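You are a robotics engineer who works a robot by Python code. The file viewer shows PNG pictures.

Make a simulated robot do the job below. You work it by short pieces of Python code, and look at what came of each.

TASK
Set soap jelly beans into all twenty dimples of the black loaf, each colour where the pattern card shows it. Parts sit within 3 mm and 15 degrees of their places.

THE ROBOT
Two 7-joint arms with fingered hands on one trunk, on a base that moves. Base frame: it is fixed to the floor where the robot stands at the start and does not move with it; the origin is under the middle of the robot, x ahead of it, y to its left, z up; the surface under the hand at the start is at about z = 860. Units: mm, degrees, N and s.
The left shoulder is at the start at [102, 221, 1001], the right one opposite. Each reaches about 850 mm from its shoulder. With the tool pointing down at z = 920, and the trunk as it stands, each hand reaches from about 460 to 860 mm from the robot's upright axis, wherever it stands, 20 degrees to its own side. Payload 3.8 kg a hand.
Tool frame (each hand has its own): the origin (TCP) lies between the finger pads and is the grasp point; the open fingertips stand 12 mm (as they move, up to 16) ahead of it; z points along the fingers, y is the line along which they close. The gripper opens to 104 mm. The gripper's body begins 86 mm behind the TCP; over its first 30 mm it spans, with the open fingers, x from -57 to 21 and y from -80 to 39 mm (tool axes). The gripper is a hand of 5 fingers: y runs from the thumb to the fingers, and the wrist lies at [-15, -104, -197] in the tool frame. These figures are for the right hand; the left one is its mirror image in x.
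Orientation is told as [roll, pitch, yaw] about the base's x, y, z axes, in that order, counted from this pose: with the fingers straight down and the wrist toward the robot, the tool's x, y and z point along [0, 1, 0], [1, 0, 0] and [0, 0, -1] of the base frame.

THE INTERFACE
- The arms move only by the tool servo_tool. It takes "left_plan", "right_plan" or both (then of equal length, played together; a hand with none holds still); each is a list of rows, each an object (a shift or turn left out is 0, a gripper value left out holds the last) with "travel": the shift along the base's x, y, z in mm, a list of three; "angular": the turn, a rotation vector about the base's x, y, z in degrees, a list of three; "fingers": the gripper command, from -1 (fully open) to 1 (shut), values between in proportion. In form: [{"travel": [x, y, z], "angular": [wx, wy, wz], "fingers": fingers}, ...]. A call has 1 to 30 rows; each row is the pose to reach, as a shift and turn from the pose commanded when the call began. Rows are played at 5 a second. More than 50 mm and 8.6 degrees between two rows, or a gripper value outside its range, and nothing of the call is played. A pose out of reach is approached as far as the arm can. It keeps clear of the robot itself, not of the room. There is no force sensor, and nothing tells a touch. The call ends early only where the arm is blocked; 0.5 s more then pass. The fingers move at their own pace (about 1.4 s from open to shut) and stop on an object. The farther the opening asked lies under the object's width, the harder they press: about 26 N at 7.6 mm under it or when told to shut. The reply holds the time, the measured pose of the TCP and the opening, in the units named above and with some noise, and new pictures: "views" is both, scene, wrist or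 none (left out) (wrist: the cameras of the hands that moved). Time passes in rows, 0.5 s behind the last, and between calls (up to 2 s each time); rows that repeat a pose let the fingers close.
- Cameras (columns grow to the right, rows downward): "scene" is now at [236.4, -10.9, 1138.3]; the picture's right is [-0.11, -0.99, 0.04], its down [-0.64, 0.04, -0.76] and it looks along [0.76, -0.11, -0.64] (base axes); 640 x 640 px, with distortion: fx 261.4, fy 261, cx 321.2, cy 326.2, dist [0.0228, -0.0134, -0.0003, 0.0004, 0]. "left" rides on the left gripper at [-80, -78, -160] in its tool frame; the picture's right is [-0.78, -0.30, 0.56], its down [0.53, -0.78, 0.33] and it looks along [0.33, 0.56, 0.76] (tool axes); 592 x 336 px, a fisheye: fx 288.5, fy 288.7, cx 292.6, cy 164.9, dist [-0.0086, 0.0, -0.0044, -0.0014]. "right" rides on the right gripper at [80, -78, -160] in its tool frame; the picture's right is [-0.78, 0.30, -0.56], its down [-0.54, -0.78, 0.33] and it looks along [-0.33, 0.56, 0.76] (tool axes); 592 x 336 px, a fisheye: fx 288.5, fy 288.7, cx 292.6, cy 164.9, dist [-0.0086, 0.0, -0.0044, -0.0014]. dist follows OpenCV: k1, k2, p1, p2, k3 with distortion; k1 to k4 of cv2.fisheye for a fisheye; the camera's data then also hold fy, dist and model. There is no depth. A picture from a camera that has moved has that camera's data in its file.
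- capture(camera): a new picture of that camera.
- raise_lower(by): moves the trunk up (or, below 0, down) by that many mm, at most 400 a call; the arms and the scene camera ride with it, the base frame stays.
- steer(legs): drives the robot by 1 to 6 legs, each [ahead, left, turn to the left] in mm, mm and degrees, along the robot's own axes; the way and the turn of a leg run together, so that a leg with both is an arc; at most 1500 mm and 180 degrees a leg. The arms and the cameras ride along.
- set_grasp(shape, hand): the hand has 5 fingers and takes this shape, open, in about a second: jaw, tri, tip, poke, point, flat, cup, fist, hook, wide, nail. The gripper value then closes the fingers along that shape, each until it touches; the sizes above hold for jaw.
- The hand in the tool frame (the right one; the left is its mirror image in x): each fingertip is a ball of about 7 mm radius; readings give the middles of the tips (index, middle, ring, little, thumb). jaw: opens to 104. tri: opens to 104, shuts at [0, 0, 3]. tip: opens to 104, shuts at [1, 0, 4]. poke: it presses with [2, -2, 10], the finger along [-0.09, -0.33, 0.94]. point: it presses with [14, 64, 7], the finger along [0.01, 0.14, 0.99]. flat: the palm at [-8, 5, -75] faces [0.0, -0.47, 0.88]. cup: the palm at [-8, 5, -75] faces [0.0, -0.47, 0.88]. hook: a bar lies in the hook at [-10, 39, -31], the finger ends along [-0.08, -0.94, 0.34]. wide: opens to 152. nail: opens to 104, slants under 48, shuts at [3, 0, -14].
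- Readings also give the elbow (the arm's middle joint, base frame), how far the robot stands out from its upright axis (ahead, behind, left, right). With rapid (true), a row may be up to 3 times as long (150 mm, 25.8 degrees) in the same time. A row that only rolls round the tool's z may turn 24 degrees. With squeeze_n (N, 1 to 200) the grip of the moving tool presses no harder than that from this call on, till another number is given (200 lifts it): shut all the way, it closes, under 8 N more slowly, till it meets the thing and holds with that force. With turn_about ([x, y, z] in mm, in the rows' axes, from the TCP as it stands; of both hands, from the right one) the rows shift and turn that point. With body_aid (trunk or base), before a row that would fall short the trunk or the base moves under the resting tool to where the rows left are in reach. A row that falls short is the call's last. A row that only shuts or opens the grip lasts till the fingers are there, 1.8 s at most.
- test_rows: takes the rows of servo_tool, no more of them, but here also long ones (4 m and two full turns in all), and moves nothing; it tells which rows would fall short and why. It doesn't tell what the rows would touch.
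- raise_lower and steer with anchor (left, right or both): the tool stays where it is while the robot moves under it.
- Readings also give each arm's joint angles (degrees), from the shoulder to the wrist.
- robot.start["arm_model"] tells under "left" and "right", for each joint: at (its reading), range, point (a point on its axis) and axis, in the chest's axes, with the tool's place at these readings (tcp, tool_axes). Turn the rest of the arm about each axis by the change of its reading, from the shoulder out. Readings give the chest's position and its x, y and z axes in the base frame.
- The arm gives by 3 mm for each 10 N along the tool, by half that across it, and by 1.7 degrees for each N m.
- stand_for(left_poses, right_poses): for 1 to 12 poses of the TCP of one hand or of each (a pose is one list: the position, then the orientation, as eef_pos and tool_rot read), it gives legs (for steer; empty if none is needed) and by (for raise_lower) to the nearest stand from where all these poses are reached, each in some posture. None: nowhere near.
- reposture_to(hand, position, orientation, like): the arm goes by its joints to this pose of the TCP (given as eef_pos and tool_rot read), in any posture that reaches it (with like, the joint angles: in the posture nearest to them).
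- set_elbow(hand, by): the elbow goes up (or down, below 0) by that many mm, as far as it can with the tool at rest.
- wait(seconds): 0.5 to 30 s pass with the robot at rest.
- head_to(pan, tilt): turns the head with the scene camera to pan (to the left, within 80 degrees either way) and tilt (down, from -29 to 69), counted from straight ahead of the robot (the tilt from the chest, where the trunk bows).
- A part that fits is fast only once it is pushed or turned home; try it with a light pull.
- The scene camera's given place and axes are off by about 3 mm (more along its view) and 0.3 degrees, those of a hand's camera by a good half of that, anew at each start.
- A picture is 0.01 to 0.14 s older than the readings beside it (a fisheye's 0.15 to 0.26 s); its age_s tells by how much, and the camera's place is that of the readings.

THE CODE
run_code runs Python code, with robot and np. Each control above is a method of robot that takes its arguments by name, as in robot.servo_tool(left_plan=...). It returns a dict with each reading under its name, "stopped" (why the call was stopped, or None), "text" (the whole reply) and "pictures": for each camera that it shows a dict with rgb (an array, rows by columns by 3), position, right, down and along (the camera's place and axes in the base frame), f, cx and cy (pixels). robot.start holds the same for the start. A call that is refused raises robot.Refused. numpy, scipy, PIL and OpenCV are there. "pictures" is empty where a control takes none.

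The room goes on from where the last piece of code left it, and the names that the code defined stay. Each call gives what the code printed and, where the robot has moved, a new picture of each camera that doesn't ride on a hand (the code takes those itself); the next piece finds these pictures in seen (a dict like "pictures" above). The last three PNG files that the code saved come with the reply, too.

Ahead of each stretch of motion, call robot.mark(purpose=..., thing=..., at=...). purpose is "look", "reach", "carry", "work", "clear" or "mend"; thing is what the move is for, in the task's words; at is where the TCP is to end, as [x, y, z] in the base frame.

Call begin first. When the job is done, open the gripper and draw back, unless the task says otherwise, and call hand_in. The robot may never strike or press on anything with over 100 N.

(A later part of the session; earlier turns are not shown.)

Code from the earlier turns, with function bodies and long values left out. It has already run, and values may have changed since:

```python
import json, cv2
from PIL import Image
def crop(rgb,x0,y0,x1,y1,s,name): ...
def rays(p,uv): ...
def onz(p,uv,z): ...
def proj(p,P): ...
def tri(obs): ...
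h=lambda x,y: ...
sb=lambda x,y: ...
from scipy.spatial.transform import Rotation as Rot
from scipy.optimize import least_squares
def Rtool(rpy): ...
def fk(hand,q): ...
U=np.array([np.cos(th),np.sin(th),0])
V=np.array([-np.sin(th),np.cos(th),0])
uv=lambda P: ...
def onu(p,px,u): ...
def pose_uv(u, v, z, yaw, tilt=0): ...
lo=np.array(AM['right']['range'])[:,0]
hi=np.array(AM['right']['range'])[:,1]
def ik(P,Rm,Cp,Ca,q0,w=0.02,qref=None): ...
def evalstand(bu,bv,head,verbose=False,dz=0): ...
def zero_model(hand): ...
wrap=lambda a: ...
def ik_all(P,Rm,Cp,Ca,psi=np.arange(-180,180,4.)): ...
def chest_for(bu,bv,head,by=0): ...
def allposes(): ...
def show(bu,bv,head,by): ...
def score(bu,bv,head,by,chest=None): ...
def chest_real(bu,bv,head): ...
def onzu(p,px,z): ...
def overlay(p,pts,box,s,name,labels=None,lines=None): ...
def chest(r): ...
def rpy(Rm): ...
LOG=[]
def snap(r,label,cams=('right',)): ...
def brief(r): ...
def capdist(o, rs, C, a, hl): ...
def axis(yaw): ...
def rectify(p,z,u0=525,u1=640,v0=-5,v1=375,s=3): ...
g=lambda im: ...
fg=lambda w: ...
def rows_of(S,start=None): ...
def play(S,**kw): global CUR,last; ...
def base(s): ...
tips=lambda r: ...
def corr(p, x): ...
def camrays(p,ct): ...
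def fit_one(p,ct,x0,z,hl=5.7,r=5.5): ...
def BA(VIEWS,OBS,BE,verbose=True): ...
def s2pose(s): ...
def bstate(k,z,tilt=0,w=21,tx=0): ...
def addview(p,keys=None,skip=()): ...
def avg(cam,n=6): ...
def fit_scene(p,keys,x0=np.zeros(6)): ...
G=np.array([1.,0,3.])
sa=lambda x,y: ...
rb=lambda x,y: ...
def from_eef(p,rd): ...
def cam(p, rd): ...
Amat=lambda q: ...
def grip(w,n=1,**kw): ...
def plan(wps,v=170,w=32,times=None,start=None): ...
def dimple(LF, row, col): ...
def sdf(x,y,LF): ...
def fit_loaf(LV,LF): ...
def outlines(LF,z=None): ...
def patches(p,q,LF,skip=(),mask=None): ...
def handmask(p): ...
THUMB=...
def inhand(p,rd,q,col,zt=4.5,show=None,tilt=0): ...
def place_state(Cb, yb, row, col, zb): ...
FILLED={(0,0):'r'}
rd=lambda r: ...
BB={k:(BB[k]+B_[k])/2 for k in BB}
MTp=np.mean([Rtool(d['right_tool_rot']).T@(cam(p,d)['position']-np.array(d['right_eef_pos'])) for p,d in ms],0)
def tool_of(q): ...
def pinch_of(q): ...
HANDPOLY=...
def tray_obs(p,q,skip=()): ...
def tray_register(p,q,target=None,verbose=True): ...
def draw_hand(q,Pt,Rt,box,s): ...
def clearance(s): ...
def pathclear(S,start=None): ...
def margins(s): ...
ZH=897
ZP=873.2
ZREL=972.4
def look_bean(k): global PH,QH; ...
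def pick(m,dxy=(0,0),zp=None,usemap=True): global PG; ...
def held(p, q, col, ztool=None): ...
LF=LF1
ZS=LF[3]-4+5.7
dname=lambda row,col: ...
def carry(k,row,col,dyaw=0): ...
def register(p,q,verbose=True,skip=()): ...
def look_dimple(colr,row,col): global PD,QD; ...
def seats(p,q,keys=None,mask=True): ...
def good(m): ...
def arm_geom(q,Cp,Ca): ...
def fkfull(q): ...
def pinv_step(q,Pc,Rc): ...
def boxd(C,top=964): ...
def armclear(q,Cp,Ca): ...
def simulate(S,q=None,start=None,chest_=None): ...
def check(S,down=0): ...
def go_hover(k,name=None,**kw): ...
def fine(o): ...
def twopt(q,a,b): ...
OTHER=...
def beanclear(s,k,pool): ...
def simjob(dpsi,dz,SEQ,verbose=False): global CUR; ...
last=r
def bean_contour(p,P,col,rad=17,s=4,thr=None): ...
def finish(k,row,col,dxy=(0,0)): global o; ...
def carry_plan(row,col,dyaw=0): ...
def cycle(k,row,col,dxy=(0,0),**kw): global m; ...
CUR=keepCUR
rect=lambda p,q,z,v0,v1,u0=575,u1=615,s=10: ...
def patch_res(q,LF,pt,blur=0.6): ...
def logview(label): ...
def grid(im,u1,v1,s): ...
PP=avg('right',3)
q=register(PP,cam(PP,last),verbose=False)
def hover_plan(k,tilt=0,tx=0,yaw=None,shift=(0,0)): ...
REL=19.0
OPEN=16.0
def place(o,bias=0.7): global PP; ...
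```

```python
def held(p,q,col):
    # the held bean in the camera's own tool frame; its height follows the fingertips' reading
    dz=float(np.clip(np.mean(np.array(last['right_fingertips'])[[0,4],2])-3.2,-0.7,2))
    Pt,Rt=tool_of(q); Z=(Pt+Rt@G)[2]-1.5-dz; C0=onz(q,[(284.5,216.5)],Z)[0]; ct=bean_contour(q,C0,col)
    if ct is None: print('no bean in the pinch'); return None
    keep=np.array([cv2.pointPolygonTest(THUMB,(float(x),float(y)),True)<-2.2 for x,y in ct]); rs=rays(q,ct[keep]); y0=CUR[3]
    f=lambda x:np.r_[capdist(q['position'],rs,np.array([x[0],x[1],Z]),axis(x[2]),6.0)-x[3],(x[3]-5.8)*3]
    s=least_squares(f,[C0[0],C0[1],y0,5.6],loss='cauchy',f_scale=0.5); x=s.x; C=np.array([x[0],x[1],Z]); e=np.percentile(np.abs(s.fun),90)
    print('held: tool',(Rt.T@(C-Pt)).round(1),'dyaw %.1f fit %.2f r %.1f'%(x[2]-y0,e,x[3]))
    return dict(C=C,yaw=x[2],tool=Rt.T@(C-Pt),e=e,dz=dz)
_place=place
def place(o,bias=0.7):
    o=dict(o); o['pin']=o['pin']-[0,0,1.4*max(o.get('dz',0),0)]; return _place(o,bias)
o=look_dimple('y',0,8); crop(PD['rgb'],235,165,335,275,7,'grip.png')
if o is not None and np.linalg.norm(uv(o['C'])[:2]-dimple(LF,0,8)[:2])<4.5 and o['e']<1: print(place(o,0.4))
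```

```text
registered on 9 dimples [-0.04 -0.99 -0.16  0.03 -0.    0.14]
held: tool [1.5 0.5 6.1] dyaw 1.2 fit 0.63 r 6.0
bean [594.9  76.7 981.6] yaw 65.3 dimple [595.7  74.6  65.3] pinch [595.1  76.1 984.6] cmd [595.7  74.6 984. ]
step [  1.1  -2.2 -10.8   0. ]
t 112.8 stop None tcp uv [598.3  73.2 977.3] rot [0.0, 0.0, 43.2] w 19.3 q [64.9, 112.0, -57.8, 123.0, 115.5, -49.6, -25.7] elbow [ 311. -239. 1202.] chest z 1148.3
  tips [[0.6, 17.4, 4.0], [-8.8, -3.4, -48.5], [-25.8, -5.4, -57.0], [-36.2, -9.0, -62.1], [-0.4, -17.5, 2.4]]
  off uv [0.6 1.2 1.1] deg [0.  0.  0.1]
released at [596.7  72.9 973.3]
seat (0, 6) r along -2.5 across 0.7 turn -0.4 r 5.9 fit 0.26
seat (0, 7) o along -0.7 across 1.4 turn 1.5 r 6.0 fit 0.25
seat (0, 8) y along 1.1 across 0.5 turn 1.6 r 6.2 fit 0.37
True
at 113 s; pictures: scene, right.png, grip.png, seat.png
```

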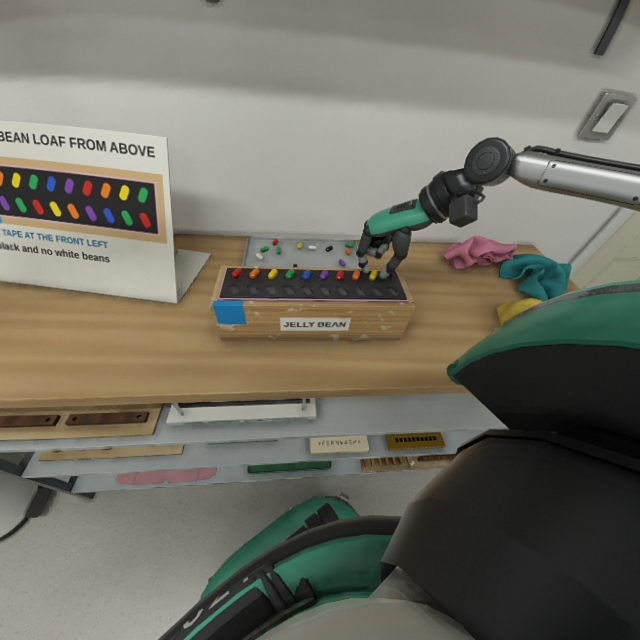

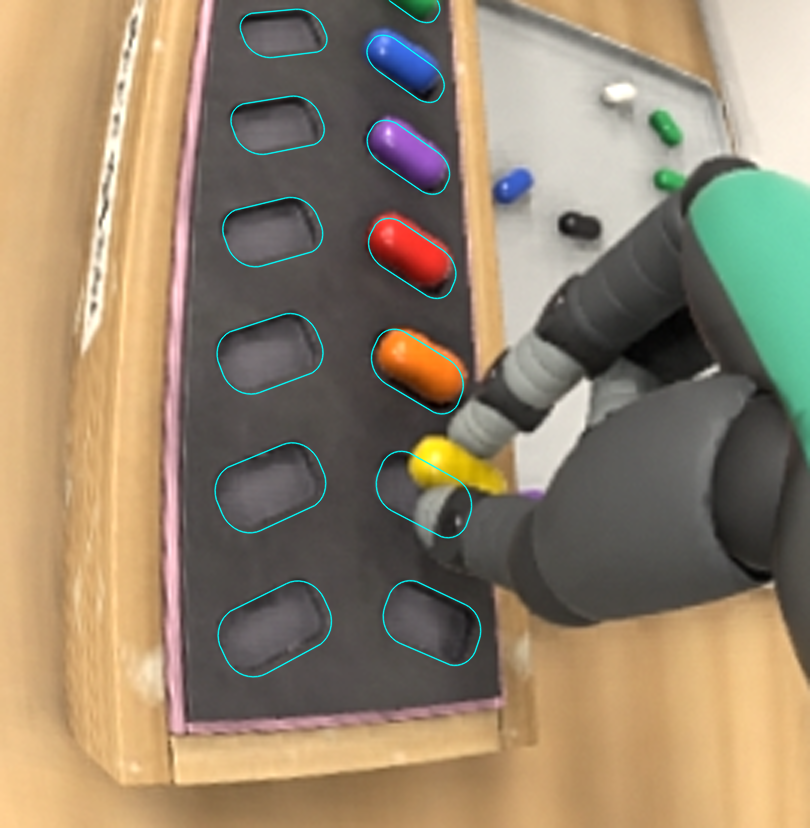

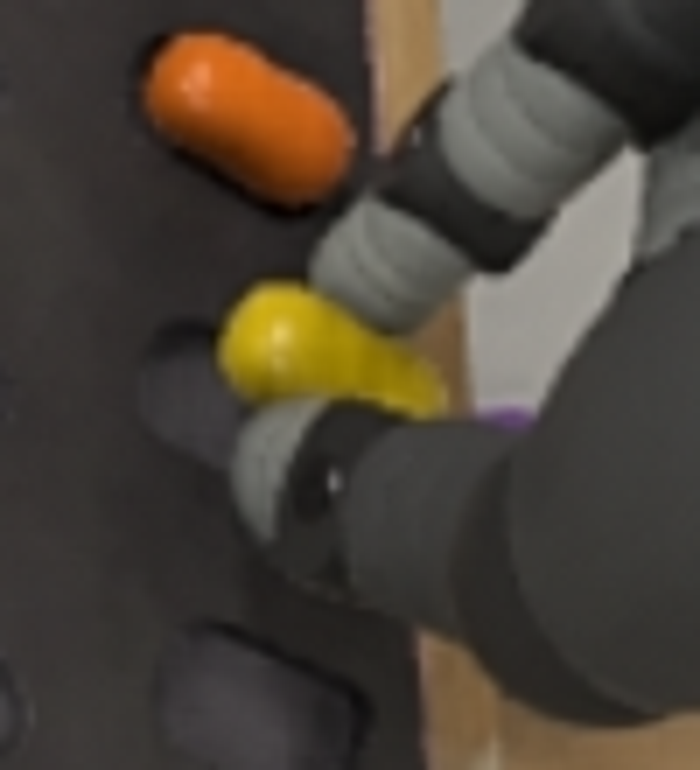

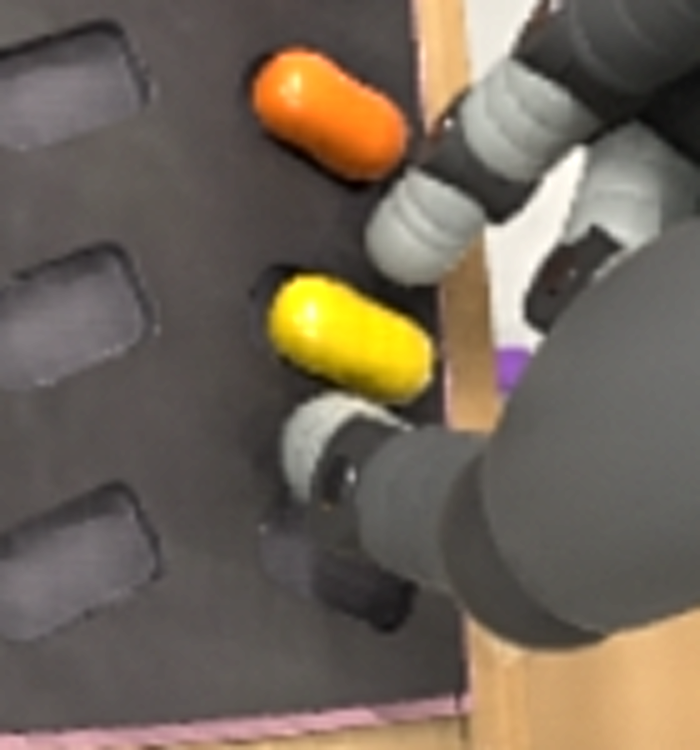

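```python
SEQ=[('b1',1,0,0),('p1',1,1,8),('g3',1,2,5),('r1',1,3,22),('y1',1,4,15),('o1',1,5,12),('p3',1,6,0),('b2',1,7,-10),('g2',1,8,10),('g1',0,9,0),('r4',1,9,0)]
pool={**BB,**OTHER}
for k,row,col,tl in SEQ:
    s_=np.array(bstate(k,ZP,tl,OPEN)); print(k,uv(BB[k][:3]).round()[:2],round(BB[k][3]),'bean',beanclear(s_,k,pool),'loaf, wall',np.round(clearance(s_))); pool.pop(k)
def simseq(SEQ):
    global CUR
    keep=CUR.copy(); q=np.array(last['right_joint angles'])
    try:
        for k,row,col,tl in SEQ:
            for part in ('hover','carry'):
                S=hover_plan(k,tl) if part=='hover' else carry_plan(row,col); c=pathclear(S); S=np.vstack([S,S[-1]-[0,0,24 if part=='hover' else 12,0,0,0,0]])
                Q,cl=simulate(S,q); st=np.abs(np.diff(np.vstack([q,Q]),axis=0)).max(); q=Q[-1]; CUR=S[-1].copy()
                print(k,part,len(S)-1,'hand',c[4:].min(0).round(),'arm',cl.min(0).round(),'margin',round(np.minimum(Q-lo,hi-Q).min()),'step',round(st),q.round())
    finally: CUR=keep
simseq(SEQ)
```

```text
b1 [706. 236.] 131 bean (np.float64(9.4), 'k1') loaf, wall [42. 73.]
p1 [771. 101.] 112 bean (np.float64(29.6), 'o1') loaf, wall [71. 62.]
g3 [823. 306.] 41 bean (np.float64(13.8), 'g2') loaf, wall [64. 26.]
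r1 [860. 280.] 71 bean (np.float64(10.9), 'g2') loaf, wall [43.  6.]
y1 [846. 211.] 76 bean (np.float64(-1.5), 'w2') loaf, wall [56. 15.]
o1 [825.  79.] 97 bean (np.float64(15.2), 'g1') loaf, wall [77. 40.]
p3 [696.  89.] 94 bean (np.float64(10.4), 'b2') loaf, wall [ 45. 140.]
b2 [671. 128.] 51 bean (np.float64(33.5), 'r4') loaf, wall [ 11. 161.]
g2 [819. 269.] 90 bean (np.float64(22.9), 'w1') loaf, wall [67. 43.]
g1 [857.  69.] -14 bean (np.float64(35.3), 'k2') loaf, wall [116.   7.]
r4 [674. 192.] 127 bean (np.float64(41.9), 'k1') loaf, wall [ 11. 111.]
b1 hover 16 hand [16. 73.] arm [48. 53.] margin 15 step 10 [ 76.  41. -56.  52. 103. -96. -93.]
b1 carry 13 hand [12. 73.] arm [49. 54.] margin 14 step 13 [ 74.  51. -54. 100. 102. -80. -40.]
p1 hover 15 hand [15. 62.] arm [76. 82.] margin 25 step 10 [ 68.  58. -49.  53. 106. -86. -95.]
p1 carry 14 hand [11. 62.] arm [90. 84.] margin 26 step 9 [ 70.  61. -51. 111. 100. -74. -43.]
g3 hover 18 hand [14. 26.] arm [42. 51.] margin 33 step 10 [ 76.  39. -61.  62.  59. -58.   8.]
g3 carry 16 hand [11. 26.] arm [44. 53.] margin 33 step 9 [ 68.  66. -49. 111. 105. -76. -46.]
r1 hover 15 hand [15.  6.] arm [39. 46.] margin 33 step 11 [ 75.  40. -57.  55.  70. -51. -40.]
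r1 carry 15 hand [11.  6.] arm [40. 48.] margin 17 step 11 [ 62.  85. -49. 127. 104. -56. -55.]
y1 hover 14 hand [16. 15.] arm [56. 53.] margin 17 step 12 [ 71.  48. -53.  57.  84. -58. -52.]
y1 carry 14 hand [11. 15.] arm [58. 55.] margin 21 step 11 [ 61.  87. -47. 123. 113. -62. -59.]
o1 hover 14 hand [16. 40.] arm [88. 88.] margin 21 step 14 [ 70.  56. -48.  44. 103. -78. -91.]
o1 carry 14 hand [11. 40.] arm [89. 90.] margin 22 step 13 [ 59.  93. -47. 122. 120. -64. -64.]
p3 hover 11 hand [ 18. 140.] arm [172.  92.] margin 23 step 12 [ 54.  78. -49.  83. 116. -70. -68.]
p3 carry 13 hand [ 12. 134.] arm [163.  94.] margin 27 step 10 [ 59.  89. -46. 113. 124. -77. -63.]
b2 hover 15 hand [ 11. 161.] arm [212.  65.] margin 31 step 9 [ 51.  88. -54. 104. 102. -44. -10.]
b2 carry 16 hand [ 11. 159.] arm [200.  68.] margin 25 step 11 [ 59.  87. -45. 105. 127. -88. -62.]
g2 hover 14 hand [16. 43.] arm [41. 50.] margin 25 step 12 [ 76.  38. -51.  45.  89. -68. -67.]
g2 carry 15 hand [11. 43.] arm [42. 52.] margin 25 step 12 [ 59. 110. -53. 119. 136. -66. -85.]
g1 hover 26 hand [14.  7.] arm [207. 122.] margin 15 step 11 [-49. 132.  21.  73.  86. -39.  74.]
g1 carry 17 hand [12.  7.] arm [208. 124.] margin 15 step 15 [ 57. 118. -55. 121. 127. -47. -38.]
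r4 hover 15 hand [ 11. 111.] arm [58. 48.] margin 17 step 10 [ 63.  54. -46.  72. 103. -93. -84.]
r4 carry 13 hand [ 11. 111.] arm [59. 50.] margin 13 step 13 [ 53. 107. -48. 111. 138. -77. -83.]
at 113 s; pictures: none, as the robot has not moved
```

```python
SEAT={}
def note_seats(p,q,exclude=()):
    for (row,col),c in FILLED.items():
        if (row,col) in exclude: continue
        ob=seat_obs(p,q,row,col,c)
        if ob is None: continue
        ct,x,e=ob
        if e<0.4 and len(ct)>=46 and np.linalg.norm(np.r_[x[:2],ZS]-q['position'])<260: SEAT.setdefault((row,col),[]).append(x[:3])
def seat_obs(p,q,row,col,c):
    u,v,a=dimple(LF,row,col); C=u*U+v*V+[0,0,ZS]
    if (C-q['position'])@q['along']<0.3*np.linalg.norm(C-q['position']): return None
    ct=bean_contour(q,C,c)
    if ct is None: return None
    ct=ct[np.array([cv2.pointPolygonTest(HANDPOLY,(float(x),float(y)),True)<-1.0 and 1<x<590 and 1<y<334 for x,y in ct])]
    if len(ct)<22: return None
    x,e=fit_one(q,ct,[*C,a+90],ZS,6.0,5.8); return ct,x,e
def register(p,q,verbose=True,skip=(),record=False):
    PT=patches(p,q,LF,skip=set(FILLED)|set(skip),mask=handmask(p))
    Pc,Rc=s2pose(CUR); q=dict(q); q['position']=(q['position']+Pc+Rc@MTp)/2; LM=[]
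    for key,xs in SEAT.items():
        if key in skip: continue
        ob=seat_obs(p,q,*key,FILLED[key])
        if ob is not None and ob[2]<0.45 and len(ob[0])>=46: LM.append((np.median(xs,0),camrays(p,ob[0])))
    def f(c):
        q2=corr(q,c); A=Amat(q2); res=[c[:3]/0.7,c[3:]/0.1]+[patch_res(q2,LF,pt) for pt in PT]
        for x,cr in LM:
            e=capdist(q2['position'],cr@A.T,np.r_[x[:2],ZS],axis(x[2]),6.0); res.append((e-e.mean())/0.5/np.sqrt(len(e)/2))
        return np.concatenate(res)
    s=least_squares(f,np.zeros(6),x_scale=[.5,.5,.5,.1,.1,.1],max_nfev=20)
    if verbose: print('registered on',len(PT),'dimples and',len(LM),'beans',s.x.round(2))
    return corr(q,s.x)
note_seats(PD,QD,[(0,8)]); note_seats(PP,register(PP,cam(PP,last)),[(0,8)]); print({k:len(v) for k,v in SEAT.items()})
_ld=look_dimple
def look_dimple(colr,row,col):
    o=_ld(colr,row,col); note_seats(PD,QD); return o
print(cycle('b1',1,0))
```

```text
registered on 8 dimples and 3 beans [-0.56  0.07  0.22  0.03 -0.06  0.12]
{(0, 5): 2, (0, 6): 2, (0, 7): 2, (0, 4): 1}
b1 clear loaf 16 wall 73; at the bean 42 73
16 rows: every row is in reach | elbow 48 forearm 53 margin 15 q2max 112 maxstep 10
t 116.2 stop None tcp uv [706.8 238.  900.3] rot [0.0, 0.0, 110.0] w 15.8 q [76.2, 41.6, -52.6, 53.8, 100.8, -98.8, -89.8] elbow [ 509.   -5. 1072.] chest z 1148.3
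  tips [[0.0, 15.1, 3.4], [-9.1, -2.9, -46.8], [-24.8, -7.2, -56.2], [-36.2, -9.0, -62.1], [-0.1, -15.6, 3.5]]
  off uv [-0.2  1.4  0.3] deg [ 0.   0.  -0.1]
tray reg on 3 [-0.43 -0.71 -1.96  0.01 -0.06  0.02] {'b1': ([-0.4, -1.3], -0.9, 0.3), 'b2': ([-0.4, 0.4], 3.0, 0.3), 'g2': ([-0.7, -1.8], -3.1, 0.2), 'p3': ([0.2, 0.5], -0.4, 0.3), 'r4': ([0.1, -0.7], 0.2, 0.3)}
bean [705.8 234.7 871.8] yaw 130.2 fit 0.30 n 40 pinch [705.6 236.  898.7] cmd [706.2 236.  897. ]
t 118.0 stop None tcp uv [706.7 236.5 876.5] rot [-0.1, 0.1, 110.0] w 2.9 q [75.5, 42.0, -55.7, 53.0, 102.4, -96.1, -91.8] elbow [ 503.   -3. 1062.] chest z 1146.2
  tips [[0.7, 11.6, 4.9], [-9.1, -2.9, -46.8], [-24.8, -7.2, -56.2], [-36.2, -9.0, -62.1], [-0.3, -12.6, 4.2]]
  off uv [-0.5  0.5  1.5] deg [-0.1 -0.1 -0.1]
held: tool [0.6 0.3 5.9] dyaw -2.0 fit 0.52 r 6.1
clear loaf 12 wall 73 reach (99, [44, 41, 34, 27, 20, 13])
13 rows: every row is in reach | elbow 46 forearm 52 margin 13 q2max 50 maxstep 13
t 121.1 stop None tcp uv [555.4 332.  989. ] rot [0.1, 0.2, 96.3] w 3.9 q [74.5, 49.4, -51.8, 99.3, 101.9, -83.6, -40.8] elbow [ 498.  -41. 1073.] chest z 1146.7
  tips [[0.7, 11.6, 4.9], [-8.3, -3.4, -56.4], [-25.1, -5.0, -64.2], [-37.7, -6.3, -69.2], [0.6, -11.9, 4.6]]
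  off uv [-0.   1.7  2. ] deg [-0.2  0.1  0.1]
registered on 3 dimples and 0 beans [-0.69 -0.68  0.02  0.06 -0.06  0.05]
held: tool [0.9 0.7 6. ] dyaw -0.7 fit 0.30 r 6.1
bean [553.1 330.9 981.3] yaw 116.5 dimple [554.5 329.8 115.2] pinch [553.4 330.2 984.4] cmd [554.5 329.8 984. ]
step [  2.1  -0.8 -10.7  -1.3]
t 123.7 stop None tcp uv [558.9 330.7 976.7] rot [0.1, 0.2, 95.0] w 21.3 q [73.2, 50.0, -52.0, 99.6, 101.0, -82.2, -40.6] elbow [ 497.  -45. 1072.] chest z 1146.7
  tips [[0.4, 16.8, 3.7], [-8.2, -5.2, -49.3], [-25.1, -6.5, -54.3], [-35.5, -8.4, -62.2], [-0.2, -17.8, 3.7]]
  off uv [1.4 1.2 0.4] deg [-0.2  0.1  0.2]
released at [556.  329.5 973.3]
seat (1, 0) b along -0.9 across 0.7 turn -5.7 r 6.3 fit 0.49
True
at 124 s; pictures: scene, grip.png, right.png, seat.png
```

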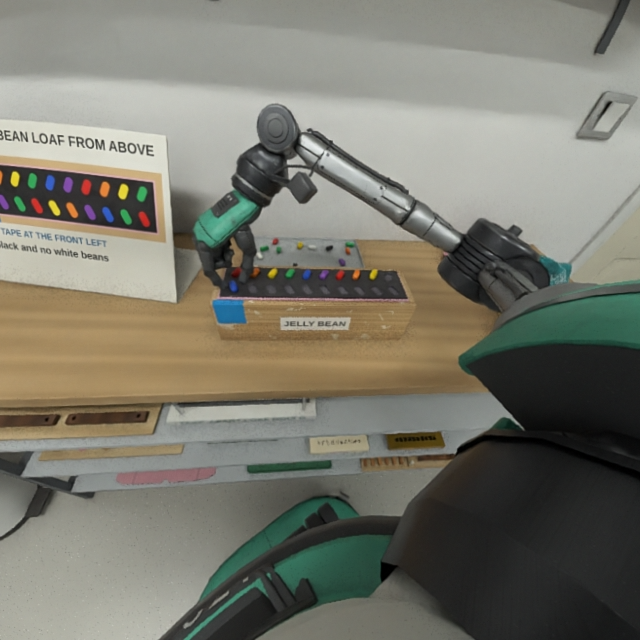

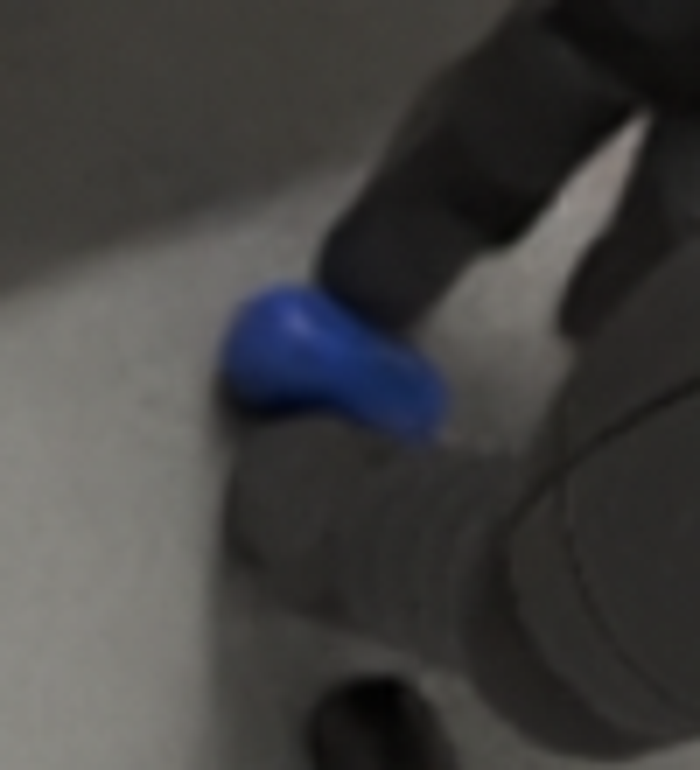

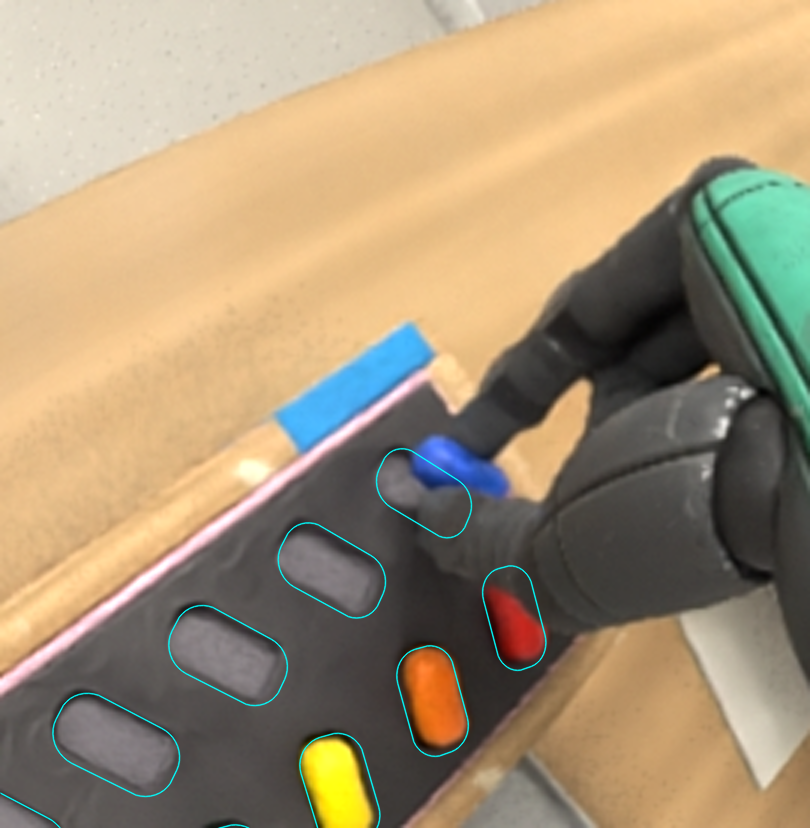

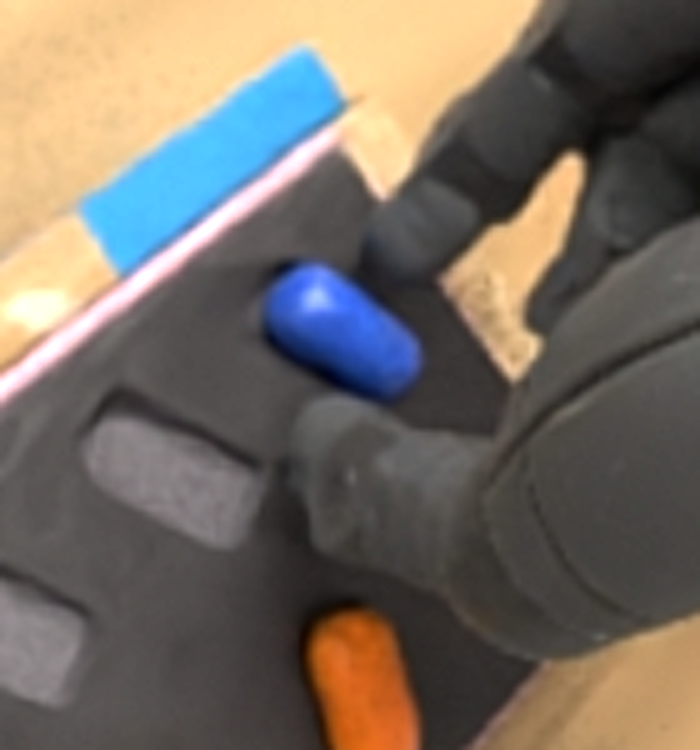

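```python
print(cycle('p1',1,1,tilt=8))
```

```text
p1 clear loaf 16 wall 62; at the bean 71 62
15 rows: every row is in reach | elbow 69 forearm 76 margin 24 q2max 65 maxstep 9
t 127.1 stop None tcp uv [772.3 101.6 901.4] rot [-7.9, 0.0, 90.7] w 13.0 q [68.6, 58.5, -45.1, 55.0, 104.0, -89.4, -92.4] elbow [ 483.  -88. 1076.] chest z 1147.2
  tips [[0.6, 15.0, 3.8], [-9.7, -3.9, -47.3], [-25.1, -6.5, -54.3], [-36.9, -7.2, -61.6], [-0.8, -16.6, 3.4]]
  off uv [0.4 0.4 1.3] deg [-0.   0.1  0.1]
tray reg on 4 [-0.43  0.28 -0.07 -0.   -0.01 -0.  ] {'b2': ([-0.3, -0.0], 1.1, 0.2), 'g1': ([0.1, -0.3], -2.3, 0.3), 'o1': ([0.1, -0.1], 2.4, 0.3), 'p1': ([0.1, -0.0], -0.6, 0.4), 'p3': ([0.3, 0.4], 0.2, 0.5), 'r4': ([-0.0, -0.3], 1.3, 0.4)}
bean [771.5 100.9 871.8] yaw 111.0 fit 0.40 n 42 pinch [771.4 101.6 897.8] cmd [771.4 101.  897. ]
t 128.9 stop None tcp uv [771.4 101.6 876.9] rot [-7.9, 0.0, 90.7] w 5.7 q [68.0, 58.7, -48.3, 54.3, 106.2, -86.6, -94.3] elbow [ 484.  -87. 1071.] chest z 1145.2
  tips [[0.9, 12.3, 4.2], [-9.7, -3.9, -47.3], [-25.2, -6.9, -56.3], [-35.7, -8.6, -62.1], [0.3, -12.4, 3.1]]
  off uv [-0.5  0.9  1.1] deg [-0.   0.1  0.1]
held: tool [1.5 0.1 4.9] dyaw -1.7 fit 0.53 r 5.7
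clear loaf 11 wall 61 reach (110, [34, 34, 34, 30, 23, 15])
14 rows: every row is in reach | elbow 88 forearm 83 margin 25 q2max 65 maxstep 9
t 132.2 stop None tcp uv [555.7 298.4 987.9] rot [-8.0, 0.1, 95.8] w 5.6 q [71.4, 60.1, -49.9, 110.3, 101.6, -76.7, -43.3] elbow [ 483.  -90. 1081.] chest z 1144.9
  tips [[0.8, 11.7, 4.4], [-7.3, -3.4, -56.2], [-24.8, -5.7, -63.9], [-36.7, -5.9, -68.8], [-0.3, -11.0, 2.8]]
  off uv [0.5 0.2 0.8] deg [-0.1 -0.  -0. ]
registered on 3 dimples and 0 beans [-0.29 -0.98 -0.06  0.07 -0.02  0.04]
held: tool [1.8 1.3 4.8] dyaw -0.5 fit 0.28 r 5.8
bean [553.1 299.4 982.5] yaw 116.4 dimple [554.7 297.9 115.2] pinch [554.1 298.5 984.4] cmd [554.7 297.9 984. ]
step [  2.2  -1.2 -11.5  -1.2]
t 134.8 stop None tcp uv [558.4 298.4 977.1] rot [-8.0, 0.2, 94.6] w 19.2 q [70.1, 60.7, -50.2, 110.5, 100.7, -75.3, -43.3] elbow [ 480.  -92. 1077.] chest z 1144.9
  tips [[0.9, 17.0, 4.8], [-7.6, -2.5, -49.1], [-25.2, -6.0, -54.6], [-35.6, -7.5, -61.8], [-0.3, -17.9, 3.3]]
  off uv [1.  1.5 1.5] deg [-0.2 -0.  -0.1]
released at [556.6 297.7 973. ]
seat (1, 1) p along 0.8 across 0.2 turn -3.1 r 6.2 fit 0.64
True
at 135 s; pictures: scene, grip.png, right.png, seat.png
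```

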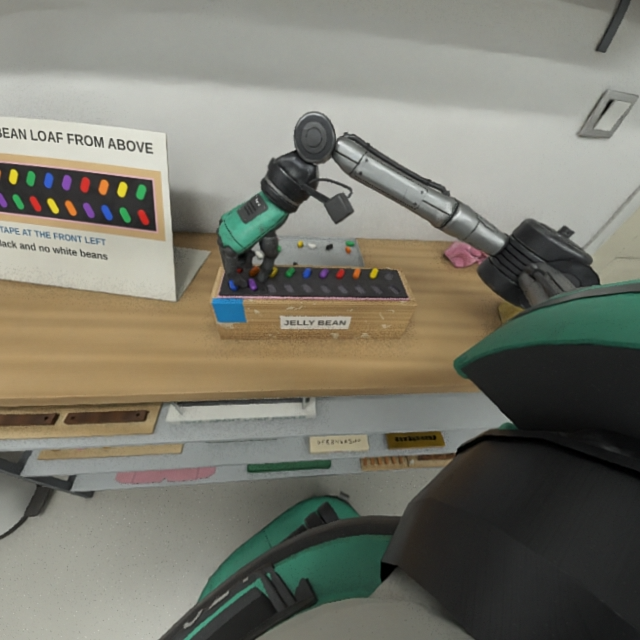

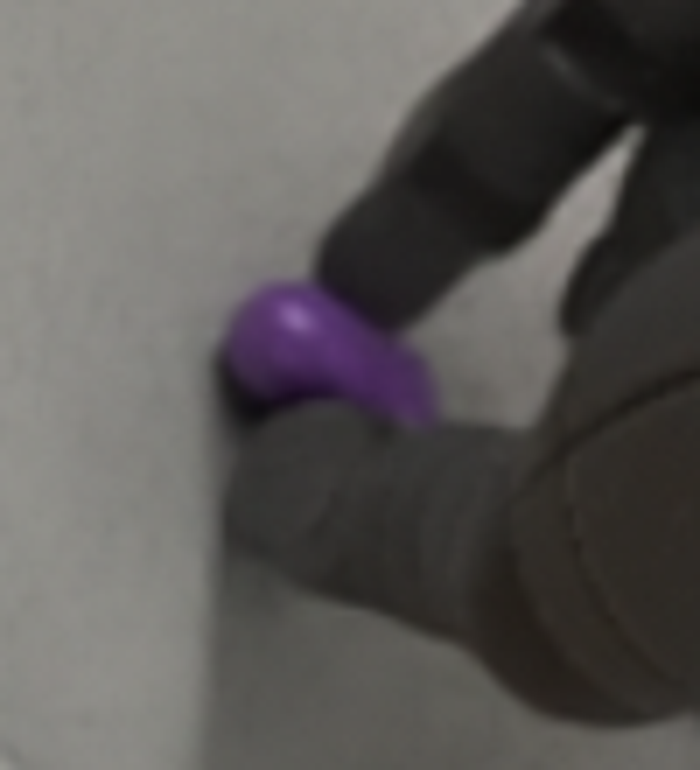

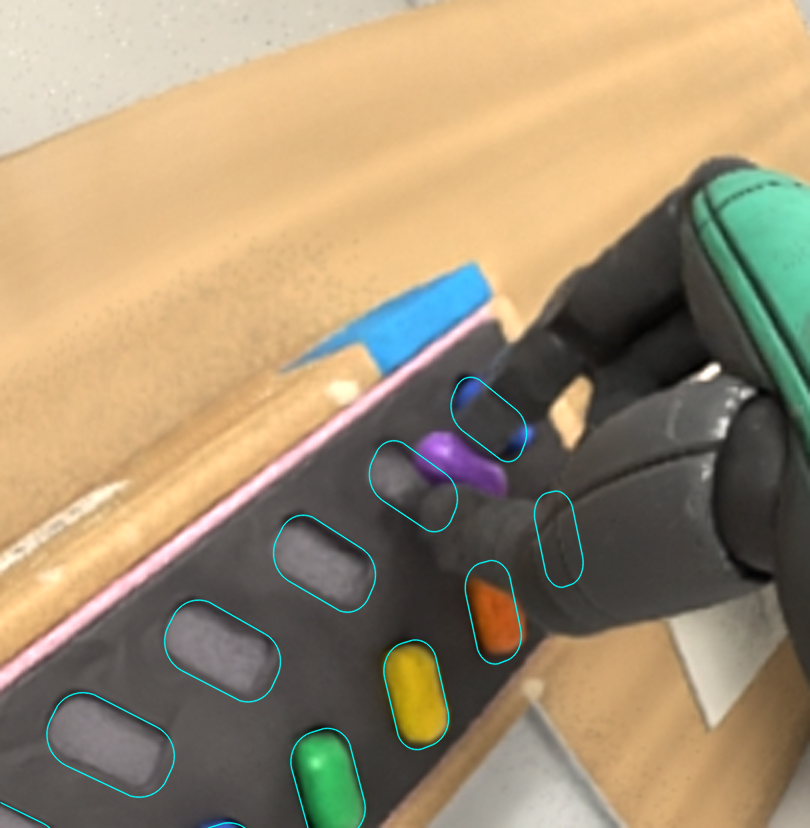

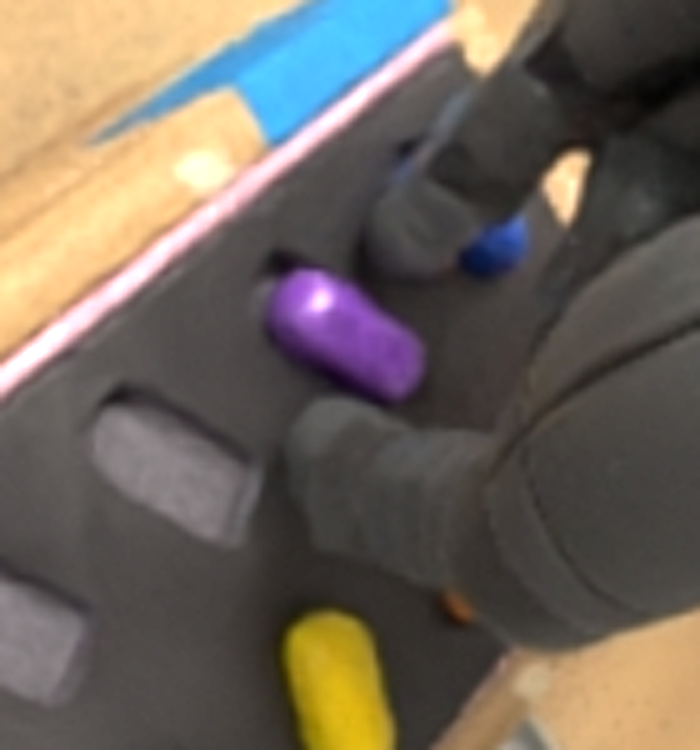

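```python
def place(o,bias=0.3):
    o=dict(o); o['pin']=o['pin']-[0,0,1.4*max(o.get('dz',0),0)]; return _place(o,bias)
print(cycle('g3',1,2,tilt=5))
```

```text
g3 clear loaf 14 wall 26; at the bean 64 26
18 rows: every row is in reach | elbow 39 forearm 48 margin 34 q2max 61 maxstep 10
t 138.7 stop None tcp uv [822.9 307.1 901.1] rot [-5.0, 0.1, 20.5] w 15.3 q [78.1, 39.8, -60.4, 63.3, 59.0, -60.9, 7.9] elbow [ 507.   10. 1067.] chest z 1145.7
  tips [[0.8, 15.4, 3.8], [-9.0, -3.6, -47.5], [-25.2, -6.0, -54.6], [-35.0, -8.1, -60.8], [0.0, -15.9, 2.8]]
  off uv [-0.4  1.3  1. ] deg [-0.   0.1  0.1]
tray reg on 1 [ 0.3   0.17 -0.13 -0.01  0.02 -0.01] {'g2': ([0.1, 0.1], 0.3, 0.2), 'g3': ([0.1, 0.1], -1.7, 0.3), 'y1': ([-0.1, 0.1], -2.0, 0.3)}
bean [822.9 306.4 871.8] yaw 39.7 fit 0.35 n 41 pinch [823.  306.8 897.9] cmd [822.8 306.3 897. ]
t 140.9 stop None tcp uv [822.4 305.4 876.6] rot [-5.0, 0.0, 20.5] w 6.3 q [75.9, 39.4, -60.5, 62.4, 58.3, -58.3, 7.8] elbow [ 507.    9. 1063.] chest z 1145.7
  tips [[0.5, 10.1, 4.0], [-9.0, -4.3, -51.3], [-24.5, -6.7, -58.8], [-35.9, -8.0, -66.1], [0.2, -13.3, 2.7]]
  off uv [-0.9 -0.1  0.9] deg [-0.  -0.   0.1]
held: tool [ 0.1 -1.6  4.7] dyaw -3.1 fit 0.26 r 5.8
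clear loaf 11 wall 26 reach (110, [34, 34, 34, 27, 19, 11])
17 rows: every row is in reach | elbow 40 forearm 49 margin 34 q2max 64 maxstep 9
t 144.7 stop None tcp uv [555.5 266.9 988.1] rot [-5.0, 0.1, 97.4] w 6.3 q [69.3, 64.2, -47.7, 109.9, 107.1, -79.6, -47.4] elbow [ 471. -111. 1086.] chest z 1145.2
  tips [[0.5, 10.1, 4.0], [-8.8, -1.5, -56.2], [-25.4, -5.4, -64.2], [-36.6, -6.3, -69.1], [1.5, -13.3, 2.4]]
  off uv [-0.   0.6  1. ] deg [-0.1 -0.   0.1]
registered on 3 dimples and 0 beans [-0.45 -0.52  0.3   0.04 -0.02  0.05]
held: tool [ 1.1 -1.1  4.5] dyaw -6.4 fit 0.26 r 5.8
bean [554.5 265.5 982.7] yaw 111.9 dimple [554.8 266.  115.2] pinch [553.9 266.5 984.2] cmd [554.8 266.  984. ]
step [  0.6   0.6 -11.7   3.3]
t 147.4 stop None tcp uv [554.8 268.7 977.1] rot [-4.9, -0.1, 100.4] w 22.6 q [68.2, 63.3, -48.1, 108.6, 107.4, -80.1, -51.4] elbow [ 473. -107. 1079.] chest z 1145.2
  tips [[0.3, 13.0, 2.0], [-7.9, -5.0, -50.1], [-24.2, -5.9, -59.0], [-35.6, -8.3, -64.5], [0.2, -12.1, 0.8]]
  off uv [-1.2  1.7  1.7] deg [ 0.1  0.1 -0.2]
released at [554.5 266.9 972.2]
seat (1, 2) g along -1.5 across 1.2 turn -1.2 r 5.8 fit 0.39
True
at 147 s; pictures: scene, grip.png, right.png, seat.png
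```

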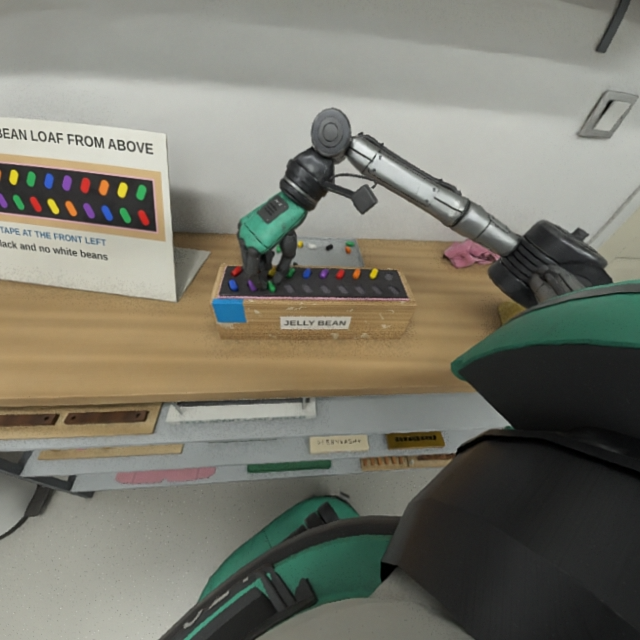

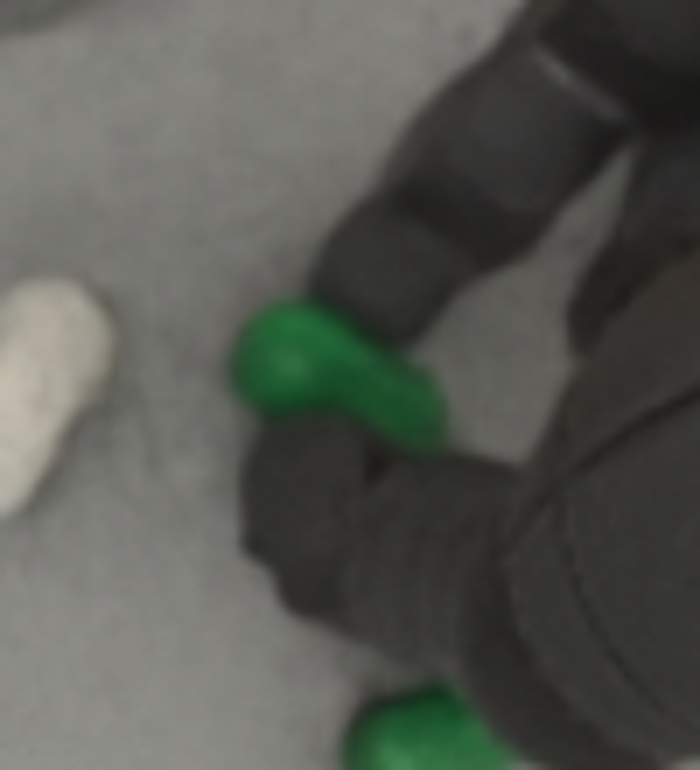

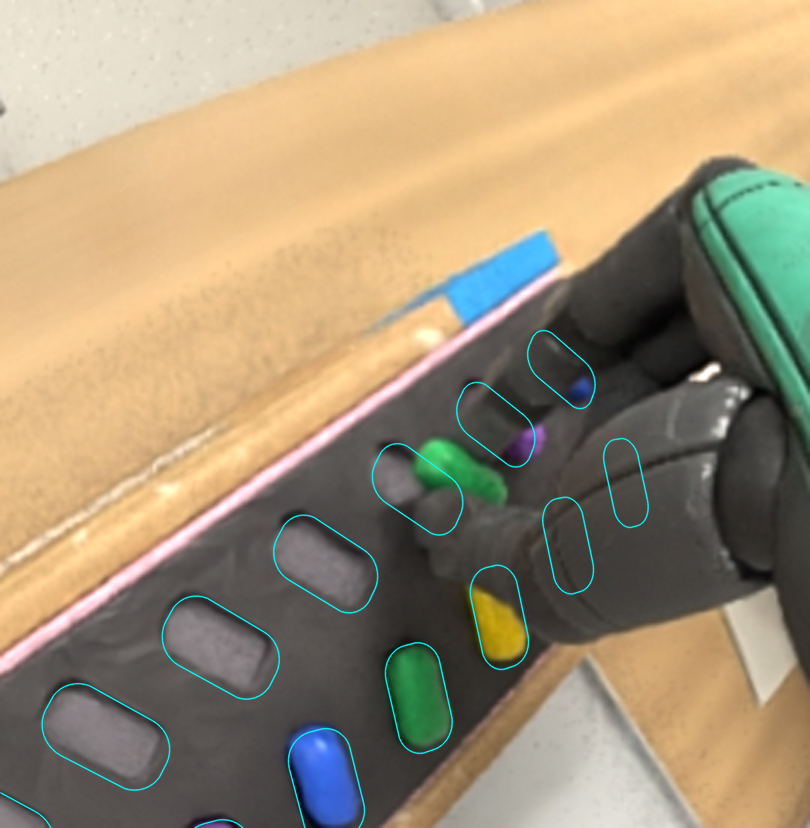

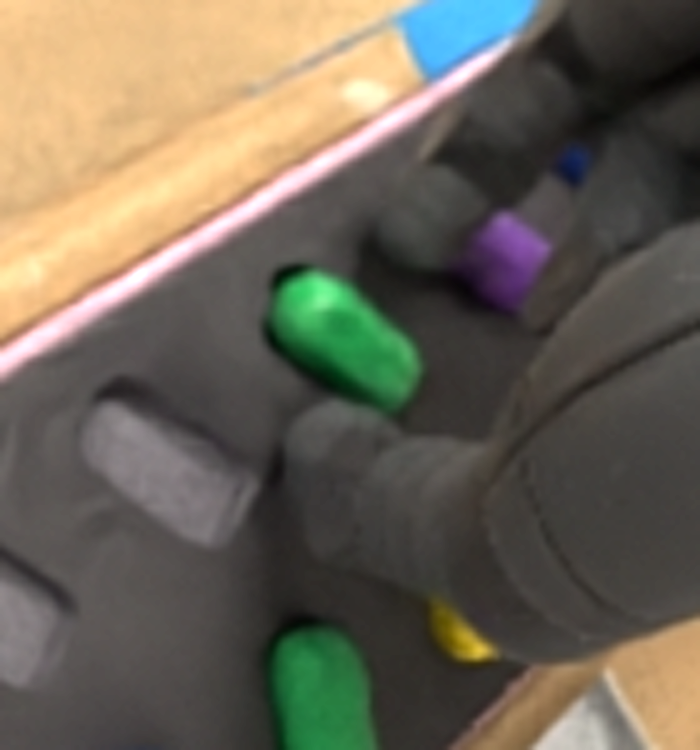

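```python
m=go_hover('r1',tilt=24)
Sx=avg('scene',2); crop(Sx['rgb'],200,150,400,320,5,'a.png')
```

```text
r1 clear loaf 16 wall 8; at the bean 36 8
15 rows: every row is in reach | elbow 34 forearm 41 margin 33 q2max 64 maxstep 10
t 150.9 stop None tcp uv [858.9 280.1 901.1] rot [-24.0, -0.1, 50.7] w 12.8 q [75.7, 41.7, -56.7, 60.2, 66.9, -52.9, -36.9] elbow [ 501.    0. 1063.] chest z 1145.6
  tips [[0.8, 15.1, 4.3], [-8.8, -3.4, -46.8], [-24.8, -7.1, -55.8], [-36.1, -7.7, -62.3], [-0.3, -16.3, 3.7]]
  off uv [-0.8  0.1  1. ] deg [ 0.1 -0.1  0.2]
tray reg on 2 [ 0.4  -0.65  0.44  0.04  0.02 -0.  ] {'g2': ([0.1, -0.0], -0.6, 0.5), 'r1': ([-0.2, -0.2], 0.9, 0.3), 'y1': ([-0.2, -0.1], 0.5, 0.3)}
bean [859.8 279.7 871.8] yaw 72.3 fit 0.27 n 48 pinch [860.2 280.9 897.5] cmd [859.9 279.9 897. ]
at 151 s; pictures: scene, right.png, a.png
```

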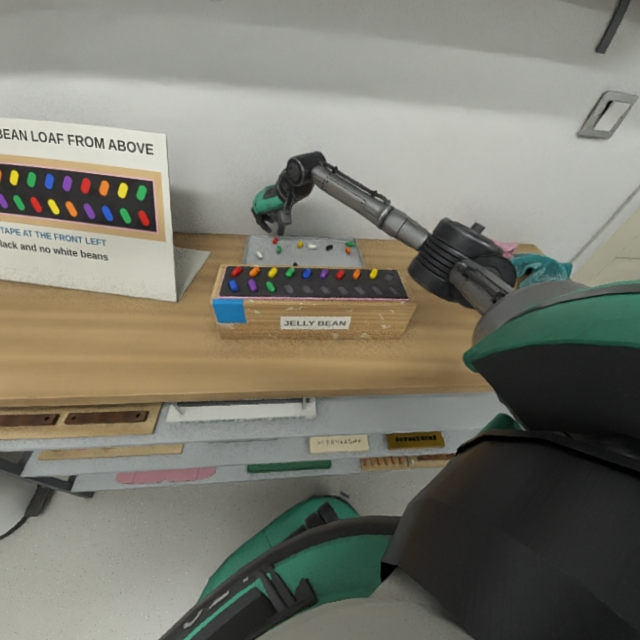

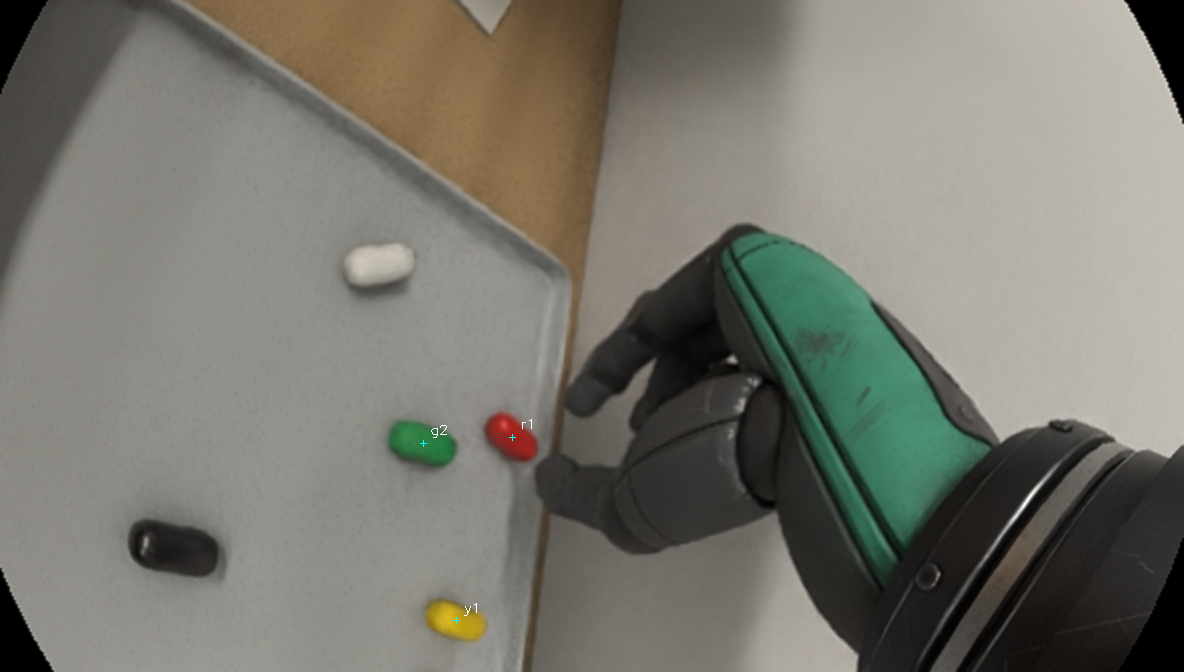

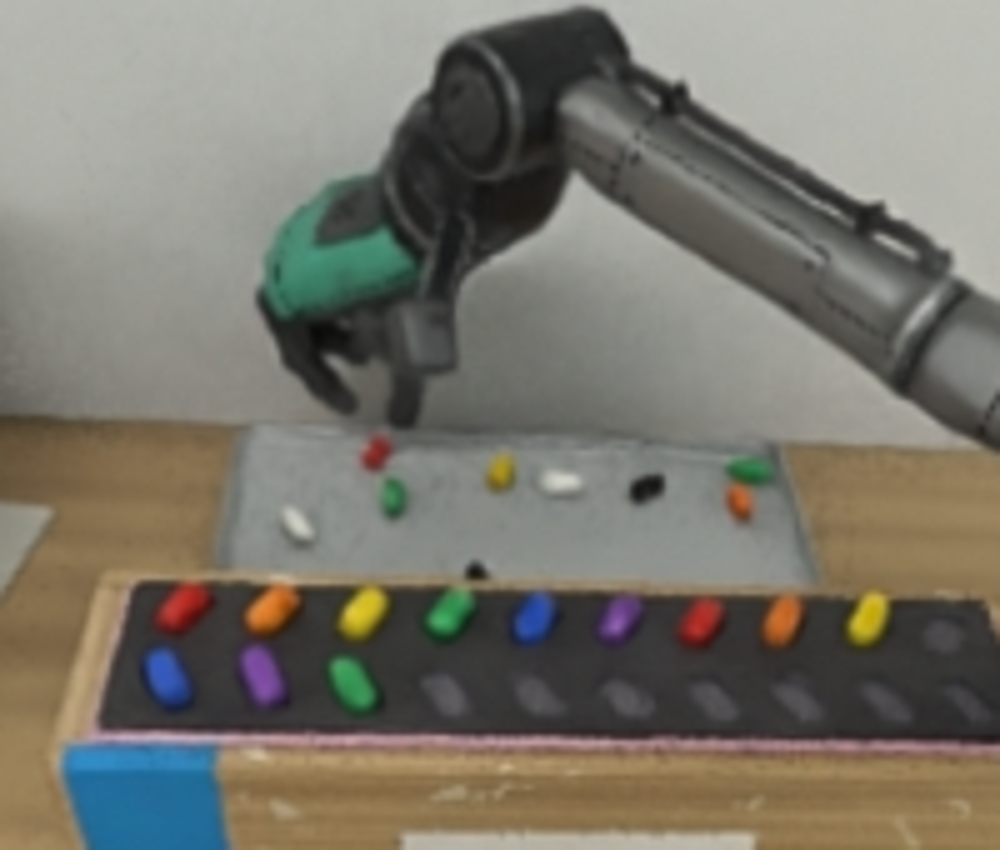

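```python
print(finish('r1',1,3))
```

```text
t 152.6 stop None tcp uv [860.  280.3 876.8] rot [-24.0, -0.2, 50.7] w 4.4 q [73.5, 41.2, -56.6, 59.0, 66.7, -50.4, -37.7] elbow [ 501.   -0. 1053.] chest z 1145.6
  tips [[0.9, 11.1, 4.8], [-8.9, -3.7, -47.5], [-24.8, -7.1, -55.8], [-36.1, -7.7, -62.3], [0.3, -11.7, 4.1]]
  off uv [0.6 1.1 0.8] deg [ 0.2 -0.1  0.2]
held: tool [1.5 0.1 5.8] dyaw -2.7 fit 0.52 r 5.9
clear loaf 11 wall 8 reach (127, [17, 17, 17, 17, 17, 17])
15 rows: every row is in reach | elbow 36 forearm 42 margin 17 q2max 85 maxstep 11
t 156.2 stop None tcp uv [554.9 235.6 989.4] rot [-24.1, 0.1, 96.6] w 6.7 q [59.6, 85.2, -43.7, 127.2, 106.2, -56.9, -57.3] elbow [ 413. -189. 1129.] chest z 1146.5
  tips [[1.0, 11.7, 3.7], [-8.1, -3.0, -54.0], [-25.5, -6.2, -60.6], [-35.9, -6.8, -66.2], [1.1, -11.3, 3.7]]
  off uv [0.3 1.7 2.3] deg [-0.1 -0.1 -0.3]
registered on 3 dimples and 2 beans [ 0.24 -0.64  0.06  0.01  0.07  0.03]
held: tool [ 2.9 -0.5  4.3] dyaw -2.2 fit 0.41 r 5.9
bean [554.1 233.8 983.4] yaw 115.7 dimple [554.9 234.1 115.2] pinch [555.  234.8 985.4] cmd [554.9 234.1 984. ]
step [  1.1   0.4 -11.9  -0.5]
t 158.8 stop None tcp uv [553.9 234.5 976.2] rot [-24.1, 0.1, 96.6] w 18.3 q [58.3, 85.2, -44.6, 127.2, 105.2, -55.2, -58.0] elbow [ 415. -187. 1128.] chest z 1146.5
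  tips [[1.2, 13.3, 2.8], [-8.1, -4.6, -51.4], [-25.2, -7.2, -58.8], [-36.2, -7.5, -65.0], [-0.5, -11.7, 1.9]]
  off uv [-1.9  0.2  1. ] deg [-0.1 -0.1  0.3]
released at [555.9 235.4 973.3]
seat (1, 3) r along -0.6 across 0.9 turn 9.3 r 5.8 fit 2.71
True
at 159 s; pictures: scene, grip.png, right.png, seat.png
```

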